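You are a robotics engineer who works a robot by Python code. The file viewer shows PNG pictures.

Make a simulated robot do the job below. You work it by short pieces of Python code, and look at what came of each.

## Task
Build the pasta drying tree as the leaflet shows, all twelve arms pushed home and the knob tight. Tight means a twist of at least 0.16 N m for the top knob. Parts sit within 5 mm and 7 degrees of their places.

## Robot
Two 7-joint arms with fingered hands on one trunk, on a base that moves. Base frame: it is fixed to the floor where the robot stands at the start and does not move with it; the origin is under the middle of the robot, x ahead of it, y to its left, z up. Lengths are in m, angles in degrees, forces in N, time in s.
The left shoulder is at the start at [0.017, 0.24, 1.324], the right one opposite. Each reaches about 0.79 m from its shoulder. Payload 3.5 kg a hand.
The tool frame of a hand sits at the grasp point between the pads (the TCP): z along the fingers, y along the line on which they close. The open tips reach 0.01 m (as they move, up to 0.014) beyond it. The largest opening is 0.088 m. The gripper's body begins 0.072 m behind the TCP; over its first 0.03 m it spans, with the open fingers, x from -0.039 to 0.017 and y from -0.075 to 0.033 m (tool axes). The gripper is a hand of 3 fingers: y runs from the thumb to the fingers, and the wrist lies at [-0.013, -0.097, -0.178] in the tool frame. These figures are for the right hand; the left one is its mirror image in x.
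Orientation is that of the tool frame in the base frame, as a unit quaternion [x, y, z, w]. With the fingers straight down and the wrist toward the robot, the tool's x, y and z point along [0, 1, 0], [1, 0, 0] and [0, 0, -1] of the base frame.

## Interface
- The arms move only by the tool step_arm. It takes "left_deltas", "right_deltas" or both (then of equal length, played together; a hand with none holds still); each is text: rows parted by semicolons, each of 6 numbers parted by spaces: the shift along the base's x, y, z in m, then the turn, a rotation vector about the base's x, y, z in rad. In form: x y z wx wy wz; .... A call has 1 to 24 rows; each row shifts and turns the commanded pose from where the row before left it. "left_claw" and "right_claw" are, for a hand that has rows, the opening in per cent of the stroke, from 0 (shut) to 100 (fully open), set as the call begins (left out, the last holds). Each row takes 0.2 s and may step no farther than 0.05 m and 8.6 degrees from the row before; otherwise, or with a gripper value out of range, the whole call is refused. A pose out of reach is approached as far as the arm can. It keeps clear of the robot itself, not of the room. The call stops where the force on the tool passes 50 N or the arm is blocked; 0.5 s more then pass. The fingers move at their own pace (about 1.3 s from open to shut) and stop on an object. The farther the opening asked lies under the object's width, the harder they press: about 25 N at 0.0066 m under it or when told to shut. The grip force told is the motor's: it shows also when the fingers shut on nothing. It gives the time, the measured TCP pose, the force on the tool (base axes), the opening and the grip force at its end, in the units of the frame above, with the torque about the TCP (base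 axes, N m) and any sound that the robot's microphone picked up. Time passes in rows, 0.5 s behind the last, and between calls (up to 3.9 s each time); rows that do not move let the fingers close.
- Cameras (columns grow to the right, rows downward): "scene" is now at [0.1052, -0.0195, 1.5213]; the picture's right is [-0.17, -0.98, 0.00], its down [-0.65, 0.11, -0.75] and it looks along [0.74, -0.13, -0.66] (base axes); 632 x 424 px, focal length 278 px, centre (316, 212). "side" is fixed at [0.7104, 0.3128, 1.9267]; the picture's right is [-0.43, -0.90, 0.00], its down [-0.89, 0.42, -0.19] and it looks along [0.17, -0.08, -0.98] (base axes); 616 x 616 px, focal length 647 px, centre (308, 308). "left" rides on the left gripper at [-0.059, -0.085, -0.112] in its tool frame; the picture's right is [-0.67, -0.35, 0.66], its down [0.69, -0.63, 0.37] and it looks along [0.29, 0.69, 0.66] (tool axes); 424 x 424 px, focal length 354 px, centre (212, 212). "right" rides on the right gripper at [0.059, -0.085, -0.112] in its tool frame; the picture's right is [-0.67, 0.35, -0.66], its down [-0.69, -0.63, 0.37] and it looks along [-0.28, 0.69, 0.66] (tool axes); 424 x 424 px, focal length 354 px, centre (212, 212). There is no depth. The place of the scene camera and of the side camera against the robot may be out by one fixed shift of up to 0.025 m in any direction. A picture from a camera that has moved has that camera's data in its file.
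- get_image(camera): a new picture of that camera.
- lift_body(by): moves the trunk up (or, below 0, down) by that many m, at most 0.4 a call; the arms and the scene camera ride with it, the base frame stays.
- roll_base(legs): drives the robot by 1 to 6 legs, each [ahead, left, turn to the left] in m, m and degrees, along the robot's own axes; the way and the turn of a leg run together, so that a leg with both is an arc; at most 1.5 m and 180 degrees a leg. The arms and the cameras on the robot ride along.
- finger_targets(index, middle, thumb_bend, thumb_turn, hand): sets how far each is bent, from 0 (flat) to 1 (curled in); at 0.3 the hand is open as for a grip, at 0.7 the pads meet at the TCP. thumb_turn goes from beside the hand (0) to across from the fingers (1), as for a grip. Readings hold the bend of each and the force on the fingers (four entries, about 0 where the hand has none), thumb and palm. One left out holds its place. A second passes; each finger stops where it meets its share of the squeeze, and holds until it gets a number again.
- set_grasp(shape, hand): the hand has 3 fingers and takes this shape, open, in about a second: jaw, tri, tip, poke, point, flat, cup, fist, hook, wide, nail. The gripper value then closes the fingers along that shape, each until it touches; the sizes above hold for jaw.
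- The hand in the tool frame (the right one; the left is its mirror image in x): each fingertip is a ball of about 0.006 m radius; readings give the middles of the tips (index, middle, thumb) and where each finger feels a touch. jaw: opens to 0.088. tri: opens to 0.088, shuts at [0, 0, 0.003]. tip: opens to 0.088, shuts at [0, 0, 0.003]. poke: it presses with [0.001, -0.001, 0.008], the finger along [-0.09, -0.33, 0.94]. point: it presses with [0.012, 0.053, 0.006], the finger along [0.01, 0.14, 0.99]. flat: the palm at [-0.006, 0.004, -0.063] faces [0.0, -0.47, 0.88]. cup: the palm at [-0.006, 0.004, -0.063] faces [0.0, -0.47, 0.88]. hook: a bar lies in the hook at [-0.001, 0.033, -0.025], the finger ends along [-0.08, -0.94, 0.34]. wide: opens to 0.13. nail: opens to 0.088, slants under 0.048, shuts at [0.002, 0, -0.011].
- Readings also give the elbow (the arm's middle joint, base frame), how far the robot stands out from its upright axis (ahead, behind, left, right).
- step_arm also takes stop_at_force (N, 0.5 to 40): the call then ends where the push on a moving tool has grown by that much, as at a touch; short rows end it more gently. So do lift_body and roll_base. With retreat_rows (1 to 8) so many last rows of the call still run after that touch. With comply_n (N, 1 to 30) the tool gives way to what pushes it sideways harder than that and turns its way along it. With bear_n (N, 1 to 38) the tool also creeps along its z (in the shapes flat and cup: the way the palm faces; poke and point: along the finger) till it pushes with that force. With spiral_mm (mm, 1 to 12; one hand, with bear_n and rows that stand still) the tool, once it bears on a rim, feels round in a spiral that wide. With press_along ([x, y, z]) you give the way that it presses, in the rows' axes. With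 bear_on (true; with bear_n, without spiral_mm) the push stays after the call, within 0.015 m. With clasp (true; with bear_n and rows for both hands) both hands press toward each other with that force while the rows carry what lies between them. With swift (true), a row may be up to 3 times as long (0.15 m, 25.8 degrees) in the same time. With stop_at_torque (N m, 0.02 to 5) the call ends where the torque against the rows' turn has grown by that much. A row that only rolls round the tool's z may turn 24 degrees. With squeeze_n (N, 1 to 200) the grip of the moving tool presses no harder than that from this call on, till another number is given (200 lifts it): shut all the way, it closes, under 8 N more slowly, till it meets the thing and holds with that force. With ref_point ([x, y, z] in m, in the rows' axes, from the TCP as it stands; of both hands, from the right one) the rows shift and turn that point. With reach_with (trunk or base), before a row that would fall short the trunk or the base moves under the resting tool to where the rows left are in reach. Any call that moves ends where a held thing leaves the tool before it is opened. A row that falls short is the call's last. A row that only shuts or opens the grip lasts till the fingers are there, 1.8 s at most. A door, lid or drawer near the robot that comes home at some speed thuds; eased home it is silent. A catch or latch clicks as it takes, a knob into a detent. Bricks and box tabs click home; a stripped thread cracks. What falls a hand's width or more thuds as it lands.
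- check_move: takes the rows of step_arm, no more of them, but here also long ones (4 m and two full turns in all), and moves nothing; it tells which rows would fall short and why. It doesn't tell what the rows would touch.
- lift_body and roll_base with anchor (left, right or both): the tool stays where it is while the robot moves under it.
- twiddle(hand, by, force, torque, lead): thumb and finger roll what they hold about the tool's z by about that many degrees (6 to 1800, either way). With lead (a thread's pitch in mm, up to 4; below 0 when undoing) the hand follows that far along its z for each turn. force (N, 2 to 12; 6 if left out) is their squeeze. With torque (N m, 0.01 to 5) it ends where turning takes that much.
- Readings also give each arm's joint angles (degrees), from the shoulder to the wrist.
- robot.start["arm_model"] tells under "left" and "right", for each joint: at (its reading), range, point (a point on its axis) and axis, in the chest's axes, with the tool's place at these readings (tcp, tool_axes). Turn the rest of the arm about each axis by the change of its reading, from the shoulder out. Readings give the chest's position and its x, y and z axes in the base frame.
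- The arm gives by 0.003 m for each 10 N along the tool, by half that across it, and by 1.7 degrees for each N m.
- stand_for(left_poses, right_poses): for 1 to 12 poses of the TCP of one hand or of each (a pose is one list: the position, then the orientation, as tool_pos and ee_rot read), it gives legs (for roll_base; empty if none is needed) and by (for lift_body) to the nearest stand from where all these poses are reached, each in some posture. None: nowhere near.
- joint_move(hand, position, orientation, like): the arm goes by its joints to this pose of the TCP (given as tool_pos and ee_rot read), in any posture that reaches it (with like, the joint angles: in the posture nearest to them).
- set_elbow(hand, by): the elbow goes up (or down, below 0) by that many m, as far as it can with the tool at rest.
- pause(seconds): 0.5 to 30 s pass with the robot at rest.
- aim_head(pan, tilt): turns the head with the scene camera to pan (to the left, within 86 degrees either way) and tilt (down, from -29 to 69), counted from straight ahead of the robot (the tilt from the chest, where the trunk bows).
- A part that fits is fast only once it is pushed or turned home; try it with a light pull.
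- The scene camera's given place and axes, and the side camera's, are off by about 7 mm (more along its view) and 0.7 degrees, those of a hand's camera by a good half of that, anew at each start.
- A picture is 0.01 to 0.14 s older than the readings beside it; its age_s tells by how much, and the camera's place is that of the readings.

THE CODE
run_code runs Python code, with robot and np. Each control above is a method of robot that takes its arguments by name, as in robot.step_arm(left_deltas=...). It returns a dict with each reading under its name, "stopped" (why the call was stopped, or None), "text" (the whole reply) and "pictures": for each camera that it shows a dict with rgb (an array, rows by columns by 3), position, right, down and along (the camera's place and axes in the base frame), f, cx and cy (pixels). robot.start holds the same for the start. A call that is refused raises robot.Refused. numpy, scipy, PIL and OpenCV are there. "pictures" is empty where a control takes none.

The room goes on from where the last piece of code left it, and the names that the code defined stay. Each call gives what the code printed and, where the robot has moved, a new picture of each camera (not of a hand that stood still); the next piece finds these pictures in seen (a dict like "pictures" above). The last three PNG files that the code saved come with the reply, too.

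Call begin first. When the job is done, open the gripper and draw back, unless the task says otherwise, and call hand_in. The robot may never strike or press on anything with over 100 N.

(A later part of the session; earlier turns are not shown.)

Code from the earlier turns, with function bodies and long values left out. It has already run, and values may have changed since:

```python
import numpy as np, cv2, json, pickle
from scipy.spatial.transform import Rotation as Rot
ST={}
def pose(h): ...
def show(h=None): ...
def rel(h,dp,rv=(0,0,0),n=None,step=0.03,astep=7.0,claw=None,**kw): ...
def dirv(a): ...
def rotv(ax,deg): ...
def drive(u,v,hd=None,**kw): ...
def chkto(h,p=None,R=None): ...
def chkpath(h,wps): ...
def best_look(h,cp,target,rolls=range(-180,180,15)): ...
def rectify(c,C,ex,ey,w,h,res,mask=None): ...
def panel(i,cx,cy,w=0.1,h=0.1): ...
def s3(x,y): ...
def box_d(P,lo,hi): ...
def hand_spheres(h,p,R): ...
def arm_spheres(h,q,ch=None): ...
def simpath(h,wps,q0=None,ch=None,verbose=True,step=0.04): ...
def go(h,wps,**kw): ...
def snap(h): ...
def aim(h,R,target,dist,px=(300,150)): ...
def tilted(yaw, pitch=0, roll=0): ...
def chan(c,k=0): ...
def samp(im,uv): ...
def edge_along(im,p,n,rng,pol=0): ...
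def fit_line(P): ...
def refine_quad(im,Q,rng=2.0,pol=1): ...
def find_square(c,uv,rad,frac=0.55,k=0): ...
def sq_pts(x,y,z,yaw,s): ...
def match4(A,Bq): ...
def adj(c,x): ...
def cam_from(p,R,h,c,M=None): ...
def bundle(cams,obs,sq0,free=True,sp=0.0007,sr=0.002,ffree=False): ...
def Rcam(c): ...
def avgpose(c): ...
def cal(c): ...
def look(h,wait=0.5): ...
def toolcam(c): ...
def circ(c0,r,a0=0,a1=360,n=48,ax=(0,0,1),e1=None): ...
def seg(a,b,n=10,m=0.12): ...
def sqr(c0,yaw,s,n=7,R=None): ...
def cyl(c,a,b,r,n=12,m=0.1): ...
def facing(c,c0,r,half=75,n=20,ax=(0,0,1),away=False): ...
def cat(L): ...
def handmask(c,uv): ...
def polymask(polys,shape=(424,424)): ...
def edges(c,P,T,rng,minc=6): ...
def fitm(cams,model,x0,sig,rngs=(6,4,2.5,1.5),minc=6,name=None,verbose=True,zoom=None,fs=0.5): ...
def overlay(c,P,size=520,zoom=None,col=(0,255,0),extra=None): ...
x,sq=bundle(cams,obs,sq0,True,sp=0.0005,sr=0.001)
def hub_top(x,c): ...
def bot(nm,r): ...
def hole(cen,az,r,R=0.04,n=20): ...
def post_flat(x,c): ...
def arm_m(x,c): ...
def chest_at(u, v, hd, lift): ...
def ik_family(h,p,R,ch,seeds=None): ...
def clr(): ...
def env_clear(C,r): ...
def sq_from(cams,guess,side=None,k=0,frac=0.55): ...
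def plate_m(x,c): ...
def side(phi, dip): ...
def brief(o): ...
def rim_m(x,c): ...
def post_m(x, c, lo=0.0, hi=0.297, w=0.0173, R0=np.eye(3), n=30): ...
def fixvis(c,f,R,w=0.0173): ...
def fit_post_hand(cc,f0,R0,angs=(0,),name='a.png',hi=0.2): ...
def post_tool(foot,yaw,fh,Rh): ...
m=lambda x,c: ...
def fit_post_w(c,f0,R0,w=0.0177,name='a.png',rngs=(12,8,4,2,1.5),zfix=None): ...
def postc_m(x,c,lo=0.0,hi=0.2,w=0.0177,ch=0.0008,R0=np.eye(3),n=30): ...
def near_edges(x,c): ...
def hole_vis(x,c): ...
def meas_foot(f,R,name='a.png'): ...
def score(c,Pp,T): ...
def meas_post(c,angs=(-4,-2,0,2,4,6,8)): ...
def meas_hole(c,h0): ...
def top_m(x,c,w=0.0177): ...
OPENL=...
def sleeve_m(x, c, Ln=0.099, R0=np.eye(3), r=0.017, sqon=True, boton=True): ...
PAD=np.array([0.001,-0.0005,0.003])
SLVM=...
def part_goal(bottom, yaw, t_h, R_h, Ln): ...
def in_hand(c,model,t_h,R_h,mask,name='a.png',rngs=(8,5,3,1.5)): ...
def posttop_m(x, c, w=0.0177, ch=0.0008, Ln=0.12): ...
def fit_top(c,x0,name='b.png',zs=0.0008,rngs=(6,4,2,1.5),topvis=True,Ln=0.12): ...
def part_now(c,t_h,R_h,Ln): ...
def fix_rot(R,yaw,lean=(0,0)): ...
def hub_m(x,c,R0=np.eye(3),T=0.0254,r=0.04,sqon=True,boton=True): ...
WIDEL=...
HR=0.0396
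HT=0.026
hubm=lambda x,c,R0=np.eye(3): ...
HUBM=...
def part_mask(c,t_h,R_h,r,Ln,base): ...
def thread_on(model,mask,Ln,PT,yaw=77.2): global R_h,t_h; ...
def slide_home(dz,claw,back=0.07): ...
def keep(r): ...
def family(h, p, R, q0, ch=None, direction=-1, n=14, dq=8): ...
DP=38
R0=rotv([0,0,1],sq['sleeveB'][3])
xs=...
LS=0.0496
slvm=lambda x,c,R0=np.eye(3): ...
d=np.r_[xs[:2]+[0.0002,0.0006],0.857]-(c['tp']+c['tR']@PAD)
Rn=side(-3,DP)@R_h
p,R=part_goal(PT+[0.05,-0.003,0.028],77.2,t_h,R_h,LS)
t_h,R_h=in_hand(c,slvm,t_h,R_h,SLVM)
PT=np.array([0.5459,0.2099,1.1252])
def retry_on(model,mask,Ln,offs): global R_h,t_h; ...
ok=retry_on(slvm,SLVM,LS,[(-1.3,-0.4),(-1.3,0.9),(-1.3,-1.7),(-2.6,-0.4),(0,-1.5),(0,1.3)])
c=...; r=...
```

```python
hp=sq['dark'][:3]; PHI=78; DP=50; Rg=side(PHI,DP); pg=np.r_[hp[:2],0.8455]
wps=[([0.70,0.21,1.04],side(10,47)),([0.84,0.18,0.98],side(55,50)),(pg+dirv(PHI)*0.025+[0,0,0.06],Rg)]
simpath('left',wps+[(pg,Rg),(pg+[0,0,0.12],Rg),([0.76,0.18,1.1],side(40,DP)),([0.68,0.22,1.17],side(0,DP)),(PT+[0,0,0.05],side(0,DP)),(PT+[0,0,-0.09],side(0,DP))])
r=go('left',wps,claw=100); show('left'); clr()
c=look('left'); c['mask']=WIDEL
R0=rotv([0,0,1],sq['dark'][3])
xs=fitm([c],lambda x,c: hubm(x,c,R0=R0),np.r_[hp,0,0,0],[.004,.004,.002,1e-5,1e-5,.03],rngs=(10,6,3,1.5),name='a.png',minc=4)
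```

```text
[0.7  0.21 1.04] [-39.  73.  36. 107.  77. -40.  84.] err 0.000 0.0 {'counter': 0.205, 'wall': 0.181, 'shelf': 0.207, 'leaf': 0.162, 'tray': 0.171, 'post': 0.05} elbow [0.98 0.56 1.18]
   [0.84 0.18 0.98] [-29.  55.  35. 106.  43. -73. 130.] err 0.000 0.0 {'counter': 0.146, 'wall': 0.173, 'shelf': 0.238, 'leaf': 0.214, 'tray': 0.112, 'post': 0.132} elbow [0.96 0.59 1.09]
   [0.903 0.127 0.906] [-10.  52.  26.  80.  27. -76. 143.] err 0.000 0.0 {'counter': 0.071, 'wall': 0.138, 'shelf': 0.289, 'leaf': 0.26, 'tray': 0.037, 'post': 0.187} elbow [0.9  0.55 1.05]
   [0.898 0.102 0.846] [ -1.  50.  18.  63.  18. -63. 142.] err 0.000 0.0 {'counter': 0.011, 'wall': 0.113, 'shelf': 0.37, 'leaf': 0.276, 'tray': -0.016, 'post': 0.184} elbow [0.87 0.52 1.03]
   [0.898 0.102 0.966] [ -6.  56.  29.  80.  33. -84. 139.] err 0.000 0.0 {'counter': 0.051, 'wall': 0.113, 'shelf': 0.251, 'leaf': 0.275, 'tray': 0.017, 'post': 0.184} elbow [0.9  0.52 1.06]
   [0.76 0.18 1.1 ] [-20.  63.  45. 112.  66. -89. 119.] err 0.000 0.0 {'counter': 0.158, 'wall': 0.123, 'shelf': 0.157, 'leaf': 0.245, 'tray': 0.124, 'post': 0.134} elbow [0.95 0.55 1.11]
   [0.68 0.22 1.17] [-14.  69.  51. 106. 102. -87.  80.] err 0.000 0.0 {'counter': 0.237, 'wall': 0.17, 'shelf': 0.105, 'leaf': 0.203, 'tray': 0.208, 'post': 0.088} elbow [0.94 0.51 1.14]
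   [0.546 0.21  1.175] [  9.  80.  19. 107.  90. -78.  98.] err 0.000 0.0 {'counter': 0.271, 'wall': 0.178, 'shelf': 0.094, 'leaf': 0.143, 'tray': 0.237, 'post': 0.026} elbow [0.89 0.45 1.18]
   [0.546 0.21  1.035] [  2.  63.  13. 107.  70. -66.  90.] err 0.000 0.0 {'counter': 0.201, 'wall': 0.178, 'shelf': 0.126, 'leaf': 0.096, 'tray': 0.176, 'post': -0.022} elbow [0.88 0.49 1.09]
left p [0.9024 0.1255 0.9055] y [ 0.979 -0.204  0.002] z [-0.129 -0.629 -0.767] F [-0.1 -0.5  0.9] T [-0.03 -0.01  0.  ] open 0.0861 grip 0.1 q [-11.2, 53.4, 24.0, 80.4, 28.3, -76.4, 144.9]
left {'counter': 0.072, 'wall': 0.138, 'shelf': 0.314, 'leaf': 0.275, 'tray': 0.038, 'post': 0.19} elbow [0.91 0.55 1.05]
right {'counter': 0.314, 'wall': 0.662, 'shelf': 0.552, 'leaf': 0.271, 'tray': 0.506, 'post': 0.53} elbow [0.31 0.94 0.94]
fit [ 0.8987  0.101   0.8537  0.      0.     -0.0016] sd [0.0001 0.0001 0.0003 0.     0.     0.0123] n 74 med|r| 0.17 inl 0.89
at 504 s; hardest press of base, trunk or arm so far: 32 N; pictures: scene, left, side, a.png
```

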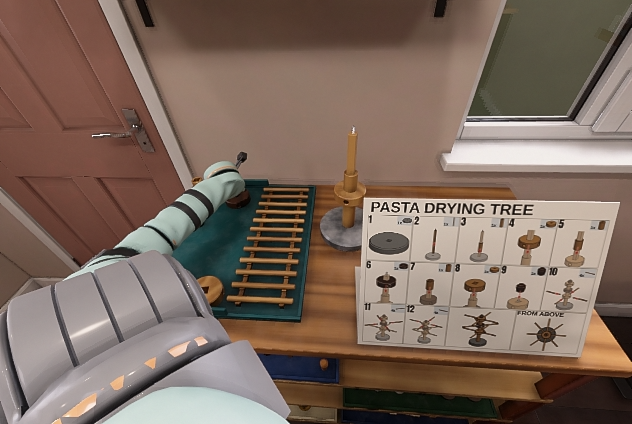

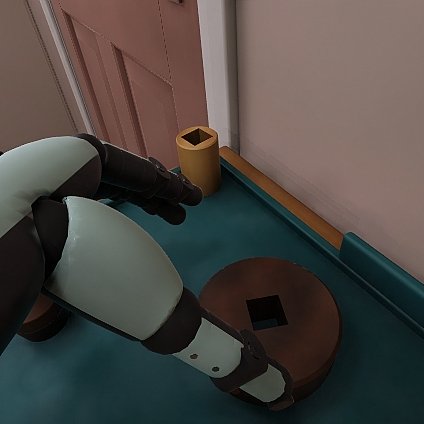

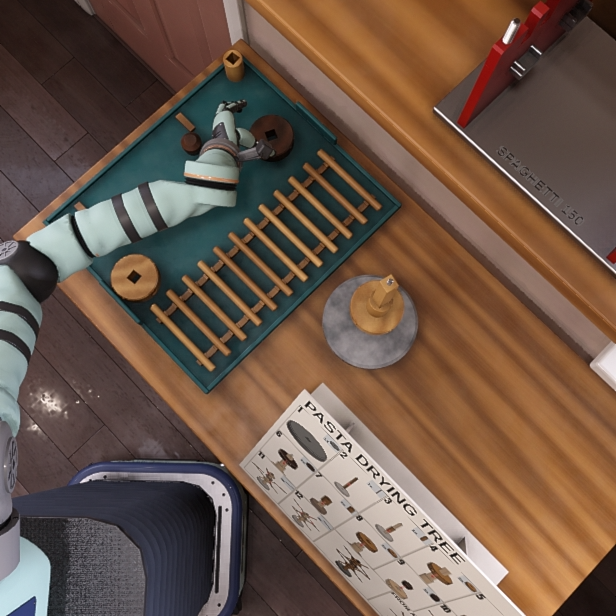

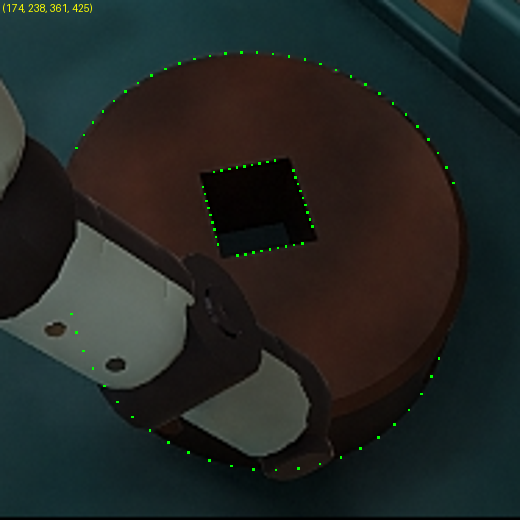

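```python
def pick_hub(c,xs,R0):
    global t_h,R_h
    d=np.r_[xs[:2],xs[2]-0.012]-(c['tp']+c['tR']@PAD)
    r=rel('left',d+[0,0,0.03],n=4); r=rel('left',[0,0,-0.03],n=8,stop_at_force=2.5); show('left')
    assert not r['stopped']
    r=rel('left',[0,0,0],n=5,claw=74); print(ST['left_finger forces'],ST.get('left_touch'))
    if ST['left_finger forces'][4]<10: r=rel('left',[0,0,0],n=5,claw=70); print(ST['left_finger forces'])
    assert ST['left_finger forces'][4]>8
    c=look('left',0); t_h=c['tR'].T@(xs[:3]-c['tp']); R_h=c['tR'].T@R0@Rot.from_rotvec(xs[3:6]).as_matrix()
    r=rel('left',[0,0,0.02],n=4); r=rel('left',[0,0,0.10],n=4); show('left')
    c=look('left'); t_h,R_h=in_hand(c,hubm,t_h,R_h,HUBM)
pick_hub(c,xs,R0)
r=go('left',[([0.78,0.19,1.1],side(40,DP)),([0.68,0.22,1.165],side(0,DP))],step=0.025)
p,R=part_goal(PT+[0.07,0.005,0.028],77.2,t_h,R_h,HT); r=go('left',[(p,R)],step=0.02); show('left'); clr()
c=look('left'); t_h,R_h=in_hand(c,hubm,t_h,R_h,HUBM)
c['mask']=part_mask(c,t_h,R_h,HR,HT,HUBM)
xt=fit_top(c,np.r_[PT,77.2,0,0],zs=0.0008,rngs=(8,5,3,1.5),Ln=0.095)
```

```text
left p [0.8991 0.101  0.8428] y [ 0.979 -0.204  0.002] z [-0.129 -0.629 -0.767] F [-1.1  0.1  0.8] T [-0.01  0.01 -0.01] open 0.0861 grip 0.0 q [-1.9, 52.0, 15.2, 63.0, 19.2, -62.8, 144.5]
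[9.1, 2.8, 0.0, 0.1, 13.1, 0.1] [[-0.005, 0.0397, 0.0004], [0.0094, 0.0388, 0.0045], [-0.0007, -0.0389, -0.0097]]
left p [0.8986 0.103  0.9629] y [ 0.979 -0.204  0.002] z [-0.129 -0.629 -0.767] F [ 0.8 -0.1 -0.1] T [ 0.03 -0.02  0.01] open 0.0748 grip 25.3 q [-8.0, 58.6, 26.8, 80.3, 35.4, -82.9, 142.3]
fit [-0.0066  0.0016 -0.005  -0.0017 -0.0372 -0.0113] sd [0.0002 0.0003 0.0003 0.0082 0.0055 0.0093] n 62 med|r| 0.14 inl 1.00
left p [0.6182 0.2165 1.1706] y [-0.03  -1.     0.007] z [-0.614  0.013 -0.789] F [ 0.9  0.5 -1. ] T [-0.02  0.01  0.01] open 0.0767 grip 25.0 q [-18.3, 82.4, 41.3, 106.6, 99.0, -71.2, 84.3]
left {'counter': 0.321, 'wall': 0.185, 'shelf': 0.097, 'leaf': 0.166, 'tray': 0.287, 'post': 0.037} elbow [0.93 0.5  1.2 ]
right {'counter': 0.313, 'wall': 0.661, 'shelf': 0.551, 'leaf': 0.27, 'tray': 0.506, 'post': 0.53} elbow [0.32 0.94 0.94]
fit [-0.0074  0.001  -0.0043  0.0046 -0.0471 -0.021 ] sd [0.0001 0.0002 0.0003 0.0071 0.0063 0.0086] n 69 med|r| 0.12 inl 0.90
fit [ 0.545   0.2105  1.1252 77.1787  0.0015  0.0079] sd [0.0005 0.0005 0.0008 0.2976 0.0161 0.0132] n 40 med|r| 0.14 inl 0.93
at 518 s; hardest press of base, trunk or arm so far: 32 N; pictures: scene, left, side, a.png, b.png
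```

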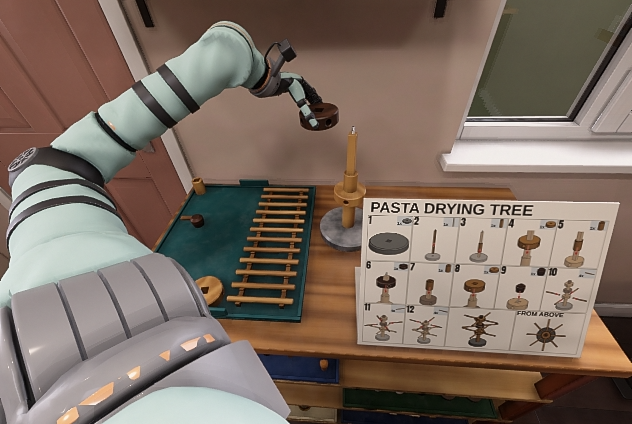

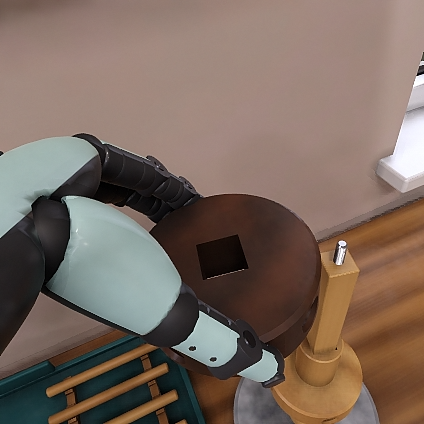

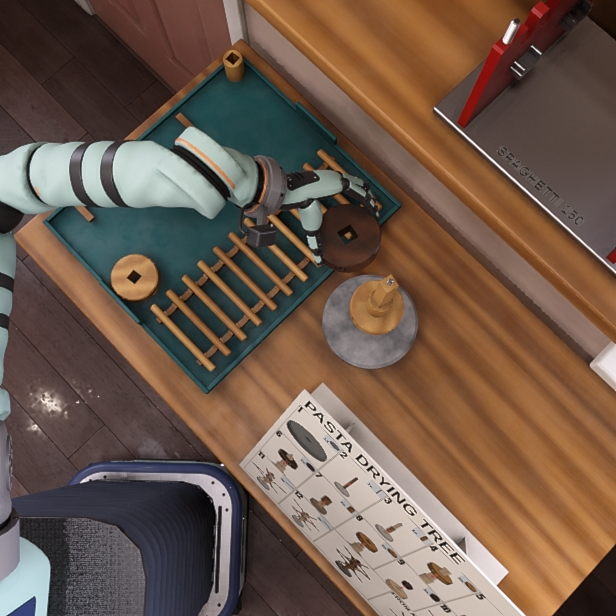

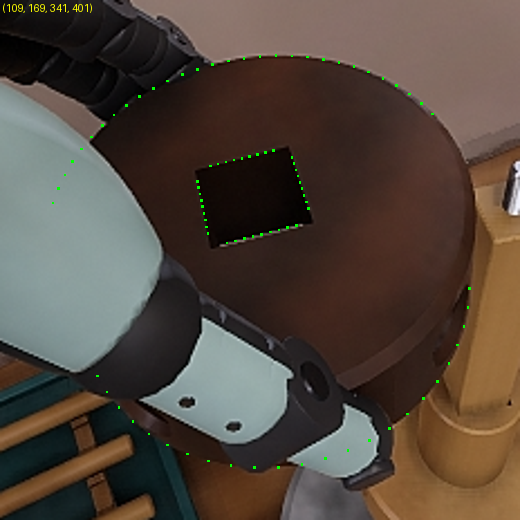

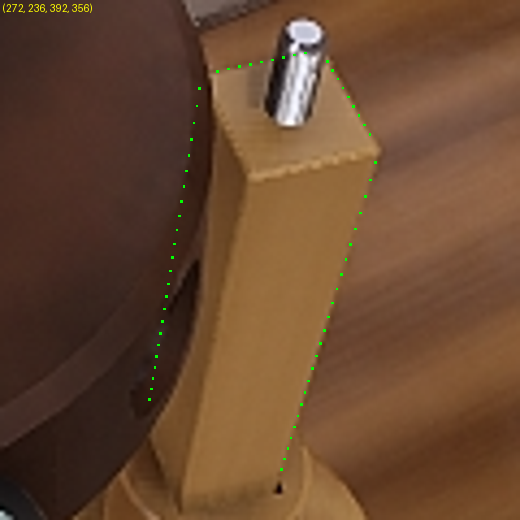

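```python
PT=np.array([0.5449,0.2101,1.1252])
OFFS=[(-1.2,0),(0,1.2),(0,-1.2),(1.2,0),(-1.2,1.2),(-1.2,-1.2),(1.2,1.2),(1.2,-1.2)]
def finish_on(model,mask,Ln,seat,claw):
    ok=thread_on(model,mask,Ln,PT)
    if not ok: ok=retry_on(model,mask,Ln,OFFS)
    if not ok: return False
    c=look('left',0); b,Rp=part_now(c,t_h,R_h,Ln); dz=b[2]-seat
    t=chkto('left',pose('left')[0]-[0,0,dz+0.005]); print(t)
    if 'short' in t: return False
    return slide_home(dz,claw)
print(finish_on(hubm,HUBM,HT,1.0225,100))
```

```text
fit [-0.0073  0.001  -0.0043 -0.0004 -0.0004 -0.0011] sd [0.0001 0.0002 0.0002 0.0068 0.0061 0.0086] n 69 med|r| 0.13 inl 0.91
fit [-0.0073  0.0007 -0.004  -0.0027  0.0022 -0.009 ] sd [0.0001 0.0002 0.0003 0.0077 0.006  0.0092] n 69 med|r| 0.21 inl 0.87
bottom [0.5453 0.2089 1.1295] axis [ 0.0001 -0.0048  1.    ] off [-0.0004  0.0012 -0.0043]
left p [0.5479 0.2111 1.1278] y [-0.051 -0.998  0.027] z [-0.576  0.007 -0.818] F [ 0.3  0.1 -1.1] T [-0.05 -0.02 -0.01] open 0.0771 grip 24.9 q [-7.1, 96.5, 13.4, 107.2, 86.7, -52.5, 94.2]
fit [-0.0075  0.0008 -0.004   0.0041 -0.0097 -0.002 ] sd [0.0001 0.0002 0.0002 0.0083 0.0062 0.0105] n 67 med|r| 0.21 inl 0.87
bottom [0.5446 0.2111 1.1097] axis [ 0.0074 -0.0042  1.    ] rv [-0.2409 -0.4229 -0.0317] [-0.46, -0.16, -0.89]
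every row is in reach
left fingertips at the last pose, as now bent (base frame): [[0.851, 0.111, 1.038], [0.862, 0.114, 1.028], [0.832, 0.193, 1.033]]
   [0.548 0.211 1.041] [ -1.  84.   1. 107.  71. -49.  95.] err 0.000 0.0 {'counter': 0.208, 'wall': 0.179, 'shelf': 0.155, 'leaf': 0.096, 'tray': 0.194, 'post': -0.022} elbow [0.9  0.47 1.19]
STOPPED: stopped in row 7 (left hand): the force on the tool changed by as much as was asked; the commanded pose now li
left p [0.5487 0.211  1.041 ] y [-0.051 -0.998  0.027] z [-0.576  0.007 -0.818] F [-0.6  0.4  0. ] T [-0.02 -0.06  0.01] open 0.0771 grip 24.8 q [-2.3, 86.9, 0.2, 107.6, 70.5, -47.0, 96.5]
went down 0.08699999999999997 of 0.08720821117206468
left p [0.5904 0.2103 1.0985] y [-0.051 -0.998  0.027] z [-0.576  0.007 -0.818] F [ 0.4 -0.3 -0.5] T [-0.01 -0.01  0.01] open 0.0868 grip 0.1 q [-22.1, 90.4, 25.4, 107.2, 85.6, -49.2, 86.3]
True
at 541 s; hardest press of base, trunk or arm so far: 32 N; pictures: scene, left, side, a.png
```

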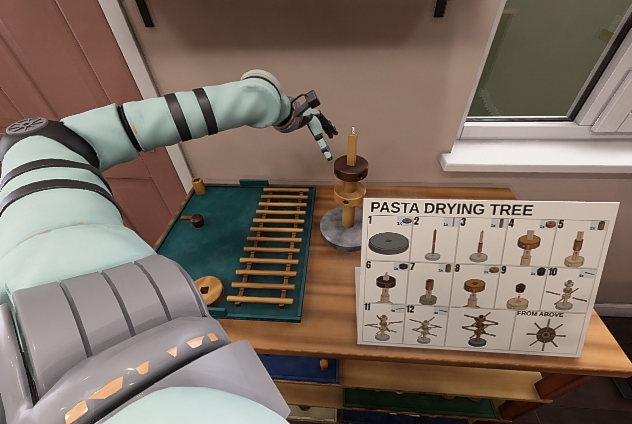

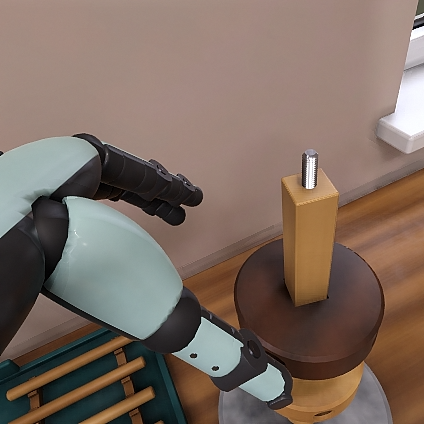

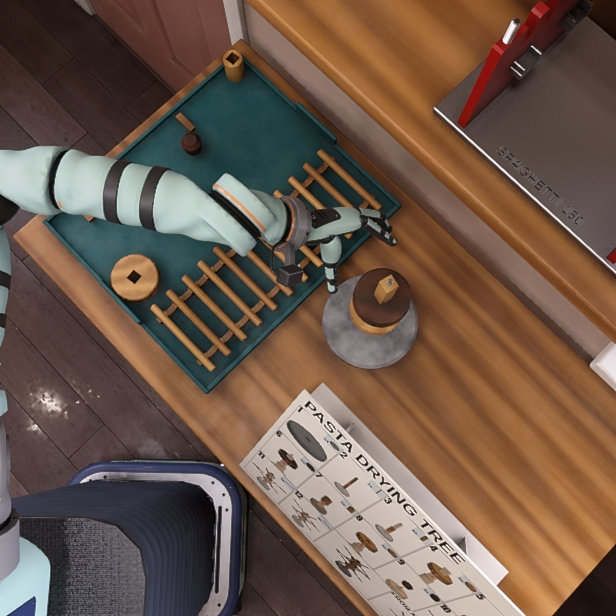

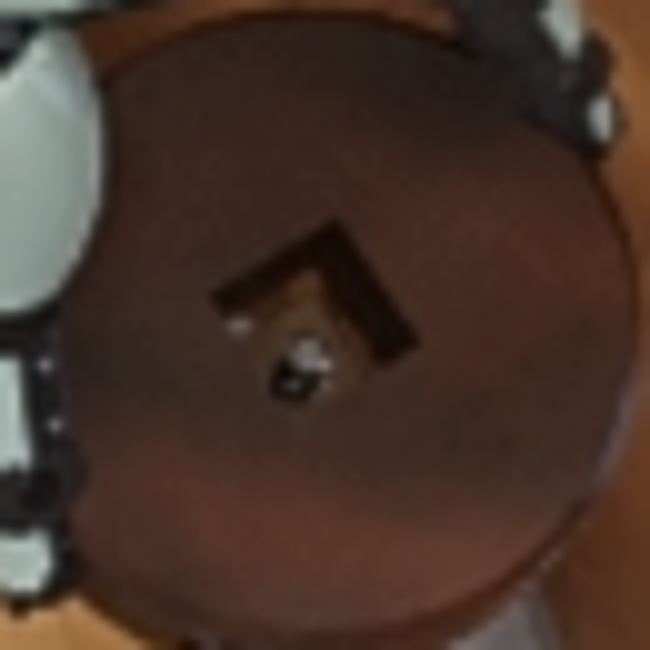

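```python
sp=np.array([1.039,0.060,0.878]); PHI=103; DP=38; Rg=side(PHI,DP); pg=np.r_[sp[:2],0.858]
for st in [(0.56,0.888,-135,-0.16),(0.68,0.888,-135,-0.14),(0.72,0.888,-135,-0.1),(0.72,0.888,-120,-0.16)]:
    ch=chest_at(*st); print(st)
    for o in ik_family('left',pg,Rg,ch,([-1,50,18,63,18,-63,142],[10,30,30,63,18,-63,120])): print('  ',brief(o))
```

```text
(0.56, 0.888, -135, -0.16)
   [  8.  63.  25.  41.  14. -62. 156.] e0.000/0.0 coun 0.02 wall 0.08 shel 0.38 leaf 0.24 tray -0.01 post 0.25
   [ 12.  57.  40.  41.   1. -60. 147.] e0.000/0.0 coun 0.02 wall 0.08 shel 0.38 leaf 0.23 tray -0.01 post 0.24
(0.68, 0.888, -135, -0.14)
   [ 14.  51.  24.  56.   6. -81. 166.] e0.000/0.0 coun 0.02 wall 0.08 shel 0.38 leaf 0.33 tray -0.01 post 0.27
   [ 19.  44.  38.  56.  -8. -77. 155.] e0.000/0.0 coun 0.02 wall 0.08 shel 0.38 leaf 0.31 tray -0.01 post 0.27
(0.72, 0.888, -135, -0.1)
   [ 22.  45.  22.  46.  -6. -77. 169.] e0.000/0.0 coun 0.02 wall 0.08 shel 0.38 leaf 0.35 tray -0.01 post 0.27
   [ 23.  42.  29.  46. -13. -74. 165.] e0.000/0.0 coun 0.02 wall 0.08 shel 0.38 leaf 0.34 tray -0.01 post 0.27
(0.72, 0.888, -120, -0.16)
   [ 42.  40.  10.  50.  -3. -86. 166.] e0.000/0.0 coun 0.02 wall 0.08 shel 0.38 leaf 0.37 tray -0.01 post 0.27
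   [ 43.  35.  22.  50. -15. -82. 159.] e0.000/0.0 coun 0.02 wall 0.08 shel 0.38 leaf 0.35 tray -0.01 post 0.27
at 541 s; hardest press of base, trunk or arm so far: 32 N; pictures: none, as the robot has not moved
```

```python
PHI=93; Rg=side(PHI,DP)
r=go('left',[([0.68,0.21,1.09],side(10,48)),([0.85,0.18,1.0],side(50,42))])
r=drive(0.62,0.888,anchor='left'); r=keep(robot.lift_body(by=-0.08,anchor='left')); show(); clr()
wps=[([0.98,0.13,0.94],side(80,40)),(pg-Rg[:,2]*0.06,Rg)]
simpath('left',wps+[(pg,Rg)]); print(chkpath('left',wps+[(pg,Rg)]))
r=go('left',wps,claw=70); show('left'); clr()
c=look('left'); c['mask']=OPENL
R0=rotv([0,0,1],6.7)
xs=fitm([c],lambda x,c: sleeve_m(x,c,R0=R0,Ln=x[6]),np.r_[sp,0,0,0,0.0495],[.004,.004,.002,1e-5,1e-5,.03,.002],rngs=(10,6,3,1.5),name='a.png')
```

```text
left p [0.8479 0.1797 1.    ] y [ 0.768 -0.64  -0.004] z [-0.477 -0.568 -0.67 ] F [-0.2  0.1  0.6] T [ 0.02 -0.03  0.02] open 0.0868 grip 0.1 q [-27.1, 55.3, 50.3, 118.0, 55.6, -81.2, 129.1]
right p [0.1071 0.6537 1.0823] y [-0.299 -0.311  0.902] z [-0.643 -0.632 -0.431] F [ 0.3 -1.2 -0.5] T [-0.   -0.04 -0.02] open 0.0877 grip 0.1 q [20.6, -4.8, 1.9, 136.1, 8.3, -53.1, 11.6]
base [   0.6174    0.8878 -135.1   ] trunk [-0.22, 0.235] t 548.0
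left {'counter': 0.138, 'wall': 0.171, 'shelf': 0.254, 'leaf': 0.281, 'tray': 0.124, 'post': 0.198} elbow [1.01 0.58 1.02]
right {'counter': 0.243, 'wall': 0.661, 'shelf': 0.557, 'leaf': 0.229, 'tray': 0.461, 'post': 0.499} elbow [0.37 0.93 0.85]
   [0.98 0.13 0.94] [-17.  52.  45.  97.  34. -83. 144.] err 0.000 0.0 {'counter': 0.1, 'wall': 0.144, 'shelf': 0.27, 'leaf': 0.301, 'tray': 0.07, 'post': 0.225} elbow [0.98 0.56 0.98]
   [1.037 0.107 0.895] [-10.  52.  40.  80.  21. -78. 152.] err 0.000 0.0 {'counter': 0.059, 'wall': 0.131, 'shelf': 0.35, 'leaf': 0.313, 'tray': 0.027, 'post': 0.287} elbow [0.96 0.53 0.97]
   [1.039 0.06  0.858] [  2.  56.  31.  59.  14. -65. 151.] err 0.000 0.0 {'counter': 0.022, 'wall': 0.084, 'shelf': 0.383, 'leaf': 0.298, 'tray': -0.008, 'post': 0.289} elbow [0.93 0.49 0.98]
every row is in reach
left fingertips at the last pose, as now bent (base frame): [[1.406, 0.18, 0.861], [1.404, 0.188, 0.848], [1.312, 0.147, 0.857]]
left p [1.0366 0.1095 0.8949] y [0.999 0.053 0.001] z [ 0.042 -0.787 -0.615] F [-1.5  0.3  1.1] T [0.   0.01 0.  ] open 0.0599 grip 0.0 q [-9.7, 51.2, 40.8, 80.5, 20.8, -78.8, 150.9]
left {'counter': 0.06, 'wall': 0.133, 'shelf': 0.349, 'leaf': 0.313, 'tray': 0.028, 'post': 0.288} elbow [0.96 0.54 0.97]
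right {'counter': 0.242, 'wall': 0.661, 'shelf': 0.557, 'leaf': 0.229, 'tray': 0.461, 'post': 0.5} elbow [0.37 0.93 0.85]
Traceback (most recent call last):
  File "code101", line 10, in <module>
    xs=fitm([c],lambda x,c: sleeve_m(x,c,R0=R0,Ln=x[6]),np.r_[sp,0,0,0,0.0495],[.004,.004,.002,1e-5,1e-5,.03,.002],rngs=(10,6,3,1.5),name='a.png')
ValueError: operands could not be broadcast together with shapes (78,2) (76,2)
at 551 s; hardest press of base, trunk or arm so far: 32 N; pictures: scene, right, left, side
```

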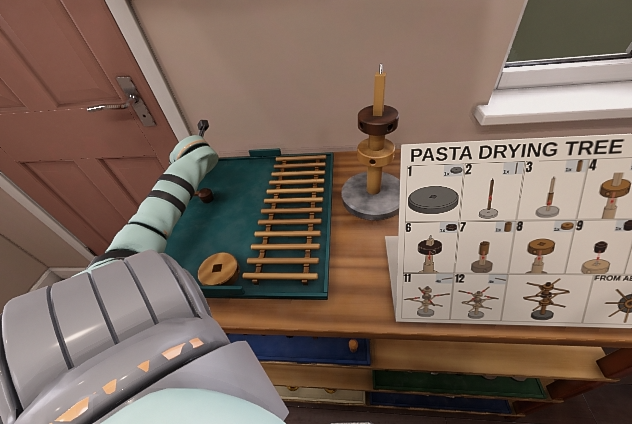

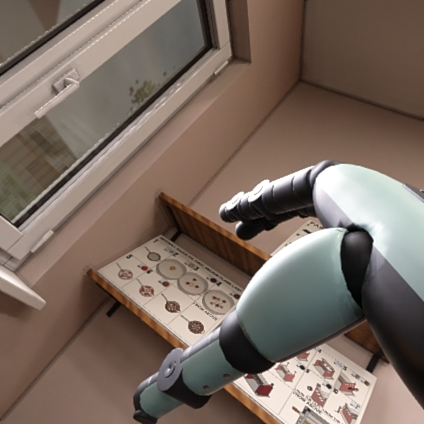

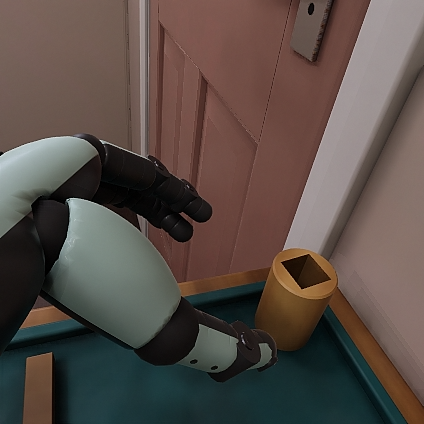

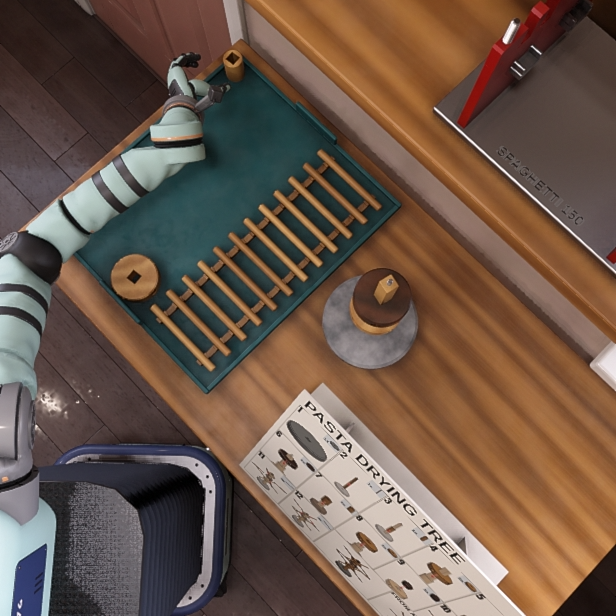

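```python
def sleeve_m(x,c,Ln=0.099,R0=np.eye(3),r=0.017,sqon=True,boton=True):
    R=Rot.from_rotvec(x[3:6]).as_matrix()@R0; t=np.asarray(x[:3]); z=R[:,2]
    L=[cyl(c,t-z*0.002,t-z*(Ln-0.002),r,12,0.03),facing(c,t-z*0.0008,r-0.0001,65,14,z,away=True)]
    if boton: L.append(facing(c,t-z*(Ln-0.001),r,70,16,z))
    if sqon: L.append(sqr(t,0,0.0185,7,R=R))
    return cat(L)
xs=fitm([c],lambda x,c: sleeve_m(x,c,R0=R0,Ln=x[6]),np.r_[sp,0,0,0,0.0495],[.004,.004,.002,1e-5,1e-5,.03,.002],rngs=(10,6,3,1.5),name='b.png')
assert abs(xs[6]-0.0496)<0.002 and np.linalg.norm(xs[:2]-sp[:2])<0.008
d=np.r_[xs[:2],0.858]-(c['tp']+c['tR']@PAD)
r=rel('left',d,n=8,stop_at_force=3,claw=62); show('left')
assert not r['stopped']
r=rel('left',[0,0,0],n=5,claw=27); show('left'); print(ST['left_finger forces'],ST.get('left_touch'))
assert ST['left_grasp_force']>6
c=look('left',0); t_h=c['tR'].T@(xs[:3]-c['tp']); R_h=c['tR'].T@R0
r=rel('left',[0,0.005,0.03],n=4); r=rel('left',[-0.04,0.05,0.08],n=4)
c=look('left'); t_h,R_h=in_hand(c,slvm,t_h,R_h,SLVM,rngs=(12,6,3,1.5))
r=go('left',[([0.85,0.18,1.05],side(45,DP))],step=0.025)
r=keep(robot.lift_body(by=0.06,anchor='left')); show('left'); clr()
```

```text
fit [ 1.0422  0.0573  0.8766  0.     -0.      0.008   0.0498] sd [0.0003 0.0003 0.0004 0.     0.     0.0138 0.0004] n 73 med|r| 0.09 inl 1.00
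left p [1.0413 0.0569 0.861 ] y [0.999 0.053 0.002] z [ 0.042 -0.785 -0.618] F [0.3 0.9 0. ] T [-0.03 -0.02 -0.03] open 0.0535 grip 0.1 q [2.0, 56.4, 32.3, 58.2, 13.8, -64.5, 148.9]
left p [1.0413 0.0572 0.8614] y [0.999 0.053 0.002] z [ 0.042 -0.785 -0.618] F [ 0.6 -0.3  0.9] T [-0.02 -0.03  0.03] open 0.0289 grip 19.8 q [1.9, 56.4, 32.3, 58.3, 13.8, -64.6, 148.9]
[7.9, 3.8, 0.1, 0.1, 11.6, 0.0] [[-0.0047, 0.0172, 0.0035], [0.0092, 0.0175, 0.0043], [-0.0007, -0.0172, 0.002]]
fit [-0.0129  0.0014 -0.0088 -0.0266 -0.0536 -0.0241] sd [0.0003 0.0006 0.0007 0.0106 0.0106 0.0107] n 48 med|r| 0.13 inl 0.98
left p [0.8491 0.1808 1.05  ] y [ 0.709 -0.705 -0.004] z [-0.554 -0.553 -0.622] F [ 0.3 -0.2  0.4] T [ 0.01 -0.01  0.  ] open 0.0269 grip 12.5 q [-20.7, 47.9, 48.8, 114.8, 53.8, -75.9, 114.6]
left {'counter': 0.153, 'wall': 0.167, 'shelf': 0.214, 'leaf': 0.304, 'tray': 0.142, 'post': 0.218} elbow [1.   0.59 1.03]
right {'counter': 0.294, 'wall': 0.659, 'shelf': 0.53, 'leaf': 0.257, 'tray': 0.467, 'post': 0.497} elbow [0.37 0.94 0.91]
at 563 s; hardest press of base, trunk or arm so far: 32 N; pictures: scene, right, left, side, b.png, a.png
```

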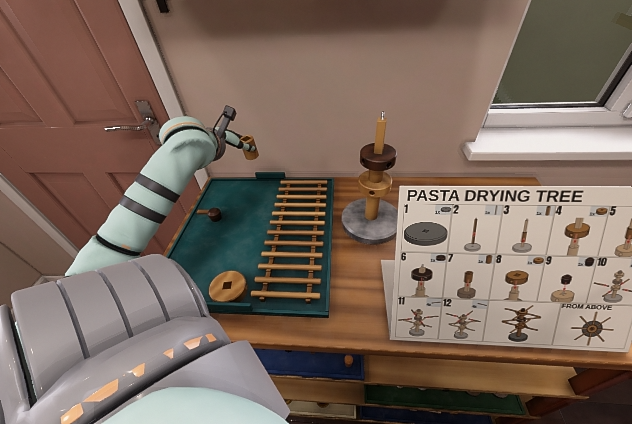

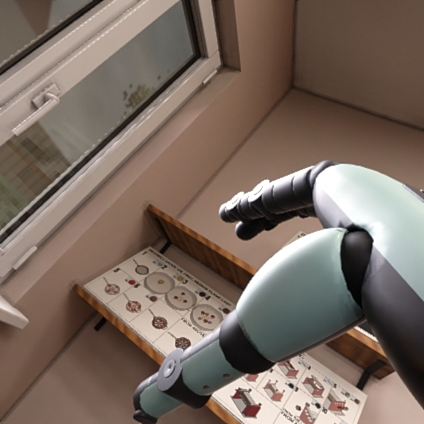

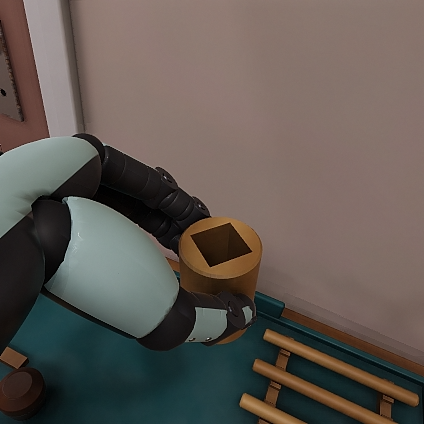

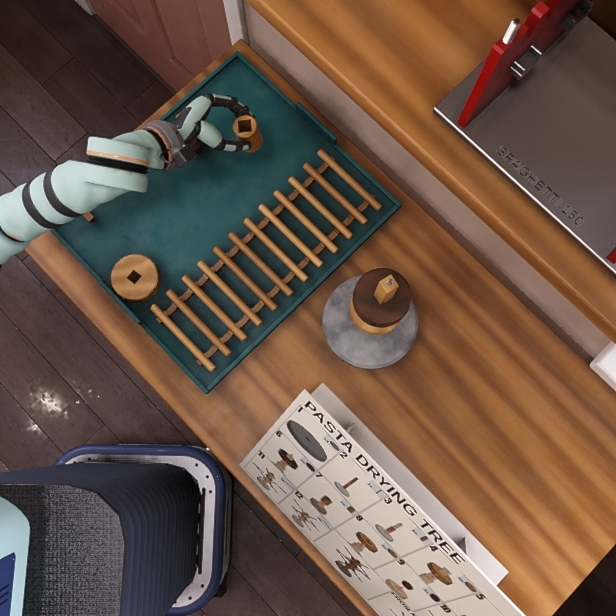

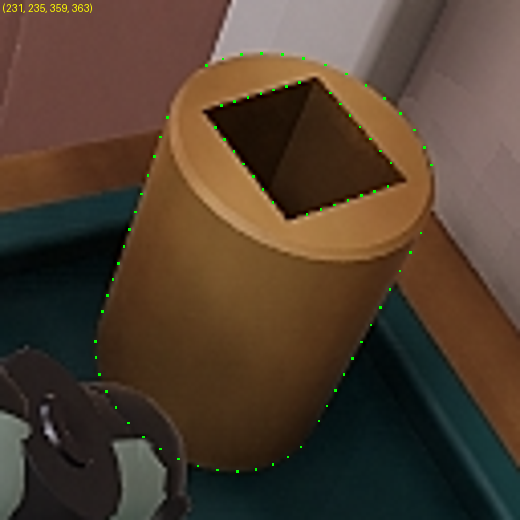

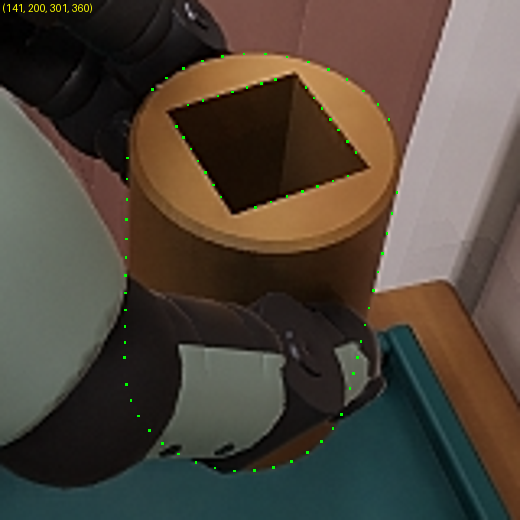

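```python
r=go('left',[([0.76,0.2,1.12],side(15,40)),([0.68,0.21,1.17],side(-14,42))],step=0.025)
c=look('left'); t_h,R_h=in_hand(c,slvm,t_h,R_h,SLVM,name=None,rngs=(10,6,3,1.5))
p,R=part_goal(PT+[0.05,-0.012,0.028],77.2,t_h,R_h,LS); simpath('left',[(p,R)]); r=go('left',[(p,R)],step=0.02); show('left'); clr()
c=look('left'); t_h,R_h=in_hand(c,slvm,t_h,R_h,SLVM)
c['mask']=part_mask(c,t_h,R_h,0.017,LS,SLVM)
xt=fit_top(c,np.r_[PT,77.2,0,0],zs=0.0008,rngs=(8,5,3,1.5),Ln=0.07)
```

```text
fit [-0.0119  0.0009 -0.01   -0.0034 -0.0841 -0.0032] sd [0.0003 0.0006 0.0007 0.0095 0.0105 0.0104] n 49 med|r| 0.13 inl 1.00
   [0.597 0.198 1.187] [ 15.  85.  15.  92. 116. -71.  66.] err 0.000 0.0 {'counter': 0.292, 'wall': 0.158, 'shelf': 0.051, 'leaf': 0.184, 'tray': 0.258, 'post': 0.04} elbow [0.93 0.44 1.19]
left p [0.598  0.1993 1.1871] y [-0.322 -0.947  0.008] z [-0.661  0.219 -0.717] F [-0.7 -0.3  0.7] T [-0.   -0.01  0.  ] open 0.0269 grip 13.3 q [12.1, 88.3, 15.3, 91.4, 118.5, -67.6, 63.6]
left {'counter': 0.32, 'wall': 0.157, 'shelf': 0.05, 'leaf': 0.187, 'tray': 0.286, 'post': 0.043} elbow [0.94 0.45 1.2 ]
right {'counter': 0.295, 'wall': 0.66, 'shelf': 0.53, 'leaf': 0.258, 'tray': 0.466, 'post': 0.497} elbow [0.37 0.94 0.91]
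fit [-0.0118  0.0009 -0.0101 -0.0006 -0.0092 -0.0033] sd [0.0003 0.0006 0.0007 0.0094 0.0116 0.0104] n 49 med|r| 0.10 inl 0.96
fit [ 0.5462  0.2123  1.1273 77.2018 -0.0104  0.0021] sd [0.0007 0.0004 0.001  0.2934 0.0168 0.0087] n 66 med|r| 0.07 inl 0.94
at 568 s; hardest press of base, trunk or arm so far: 32 N; pictures: scene, left, side, a.png, b.png
```

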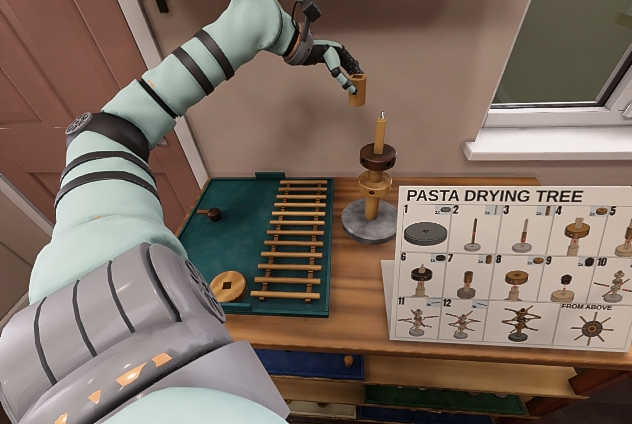

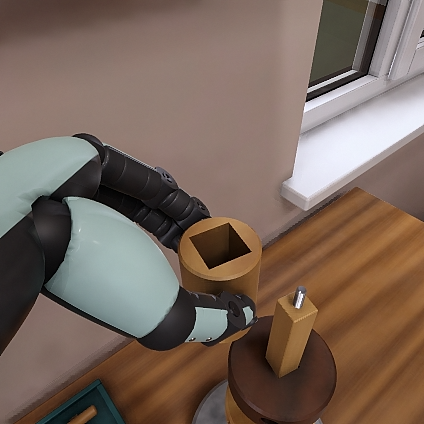

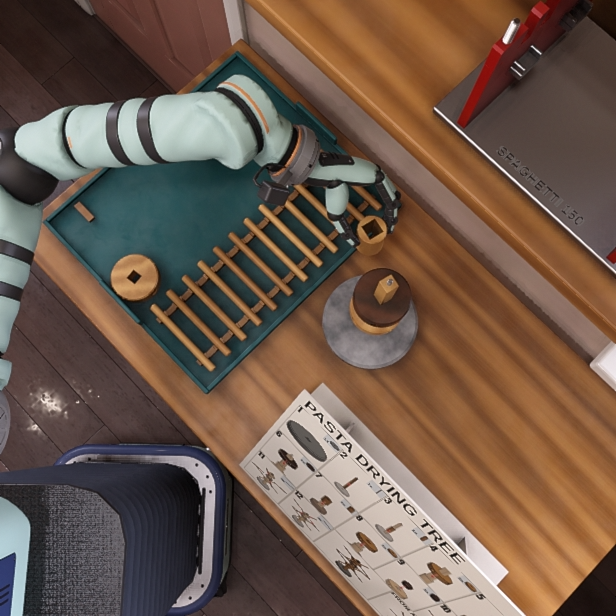

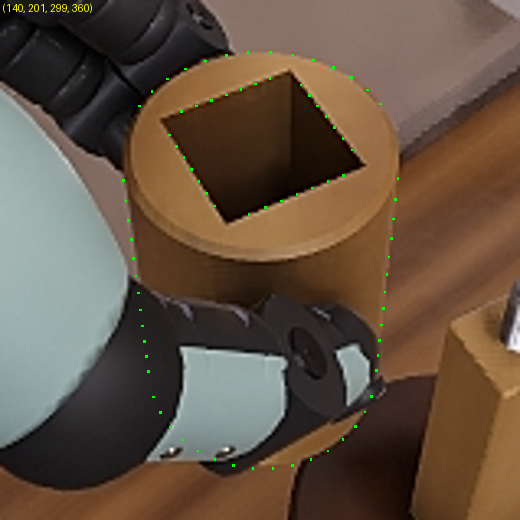

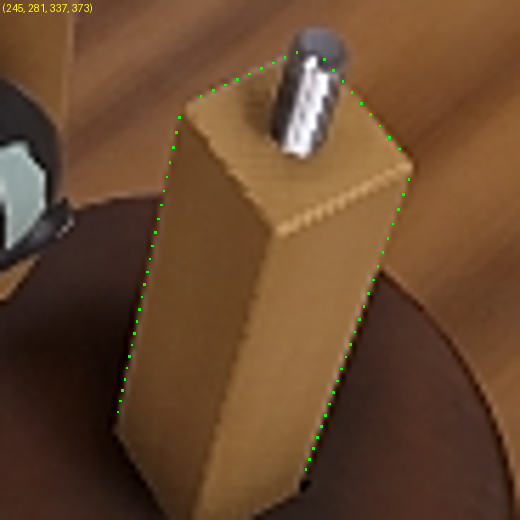

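```python
PT=np.array([0.5449,0.2113,1.1252])
print(finish_on(slvm,SLVM,LS,1.0485,70))
```

```text
fit [-0.0118  0.0009 -0.0101 -0.     -0.0002  0.0001] sd [0.0003 0.0006 0.0007 0.0094 0.0116 0.0104] n 49 med|r| 0.11 inl 0.96
fit [-0.0119  0.0014 -0.0106  0.0093 -0.0322  0.0089] sd [0.0003 0.0006 0.0006 0.0095 0.0093 0.0104] n 49 med|r| 0.13 inl 0.96
bottom [0.545  0.2109 1.1312] axis [ 0.0268 -0.0123  0.9996] off [-0.0001  0.0004 -0.006 ]
left p [0.5464 0.2106 1.1451] y [-0.311 -0.95   0.01 ] z [-0.636  0.201 -0.745] F [-0.2 -0.5  0.2] T [0.   0.03 0.01] open 0.0266 grip 11.7 q [21.2, 86.1, 0.5, 97.6, 105.3, -61.1, 71.8]
fit [-0.0116  0.0015 -0.0103 -0.0037 -0.013  -0.0162] sd [0.0003 0.0006 0.0007 0.0097 0.0097 0.0112] n 49 med|r| 0.12 inl 1.00
bottom [0.5439 0.2114 1.1105] axis [ 0.0141 -0.0096  0.9999] rv [-0.5569 -0.8022 -0.8261] [-0.01, 0.16, -0.13]
every row is in reach
left fingertips at the last pose, as now bent (base frame): [[0.837, 0.132, 1.08], [0.849, 0.132, 1.07], [0.841, 0.172, 1.077]]
   [0.546 0.211 1.083] [ 16.  80.  -1.  99.  97. -55.  69.] err 0.000 0.0 {'counter': 0.249, 'wall': 0.171, 'shelf': 0.148, 'leaf': 0.115, 'tray': 0.23, 'post': -0.02} elbow [0.92 0.44 1.15]
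STOPPED: stopped in row 7 (left hand): the force on the tool changed by as much as was asked; the commanded pose now li
left p [0.5464 0.2111 1.0827] y [-0.311 -0.95   0.01 ] z [-0.636  0.201 -0.745] F [-0.9  0.5  1.5] T [-0.03  0.02 -0.01] open 0.0261 grip 12.4 q [15.5, 80.8, -0.4, 98.8, 97.8, -54.6, 68.9]
went down 0.06240000000000001 of 0.061984203411693084
left p [0.5904 0.1959 1.1369] y [-0.311 -0.95   0.01 ] z [-0.636  0.201 -0.745] F [-0.5  0.2  0.8] T [0.03 0.02 0.01] open 0.0628 grip 0.0 q [9.4, 86.5, 10.6, 94.2, 111.7, -60.2, 62.0]
True
at 588 s; hardest press of base, trunk or arm so far: 32 N; pictures: scene, left, side, a.png
```

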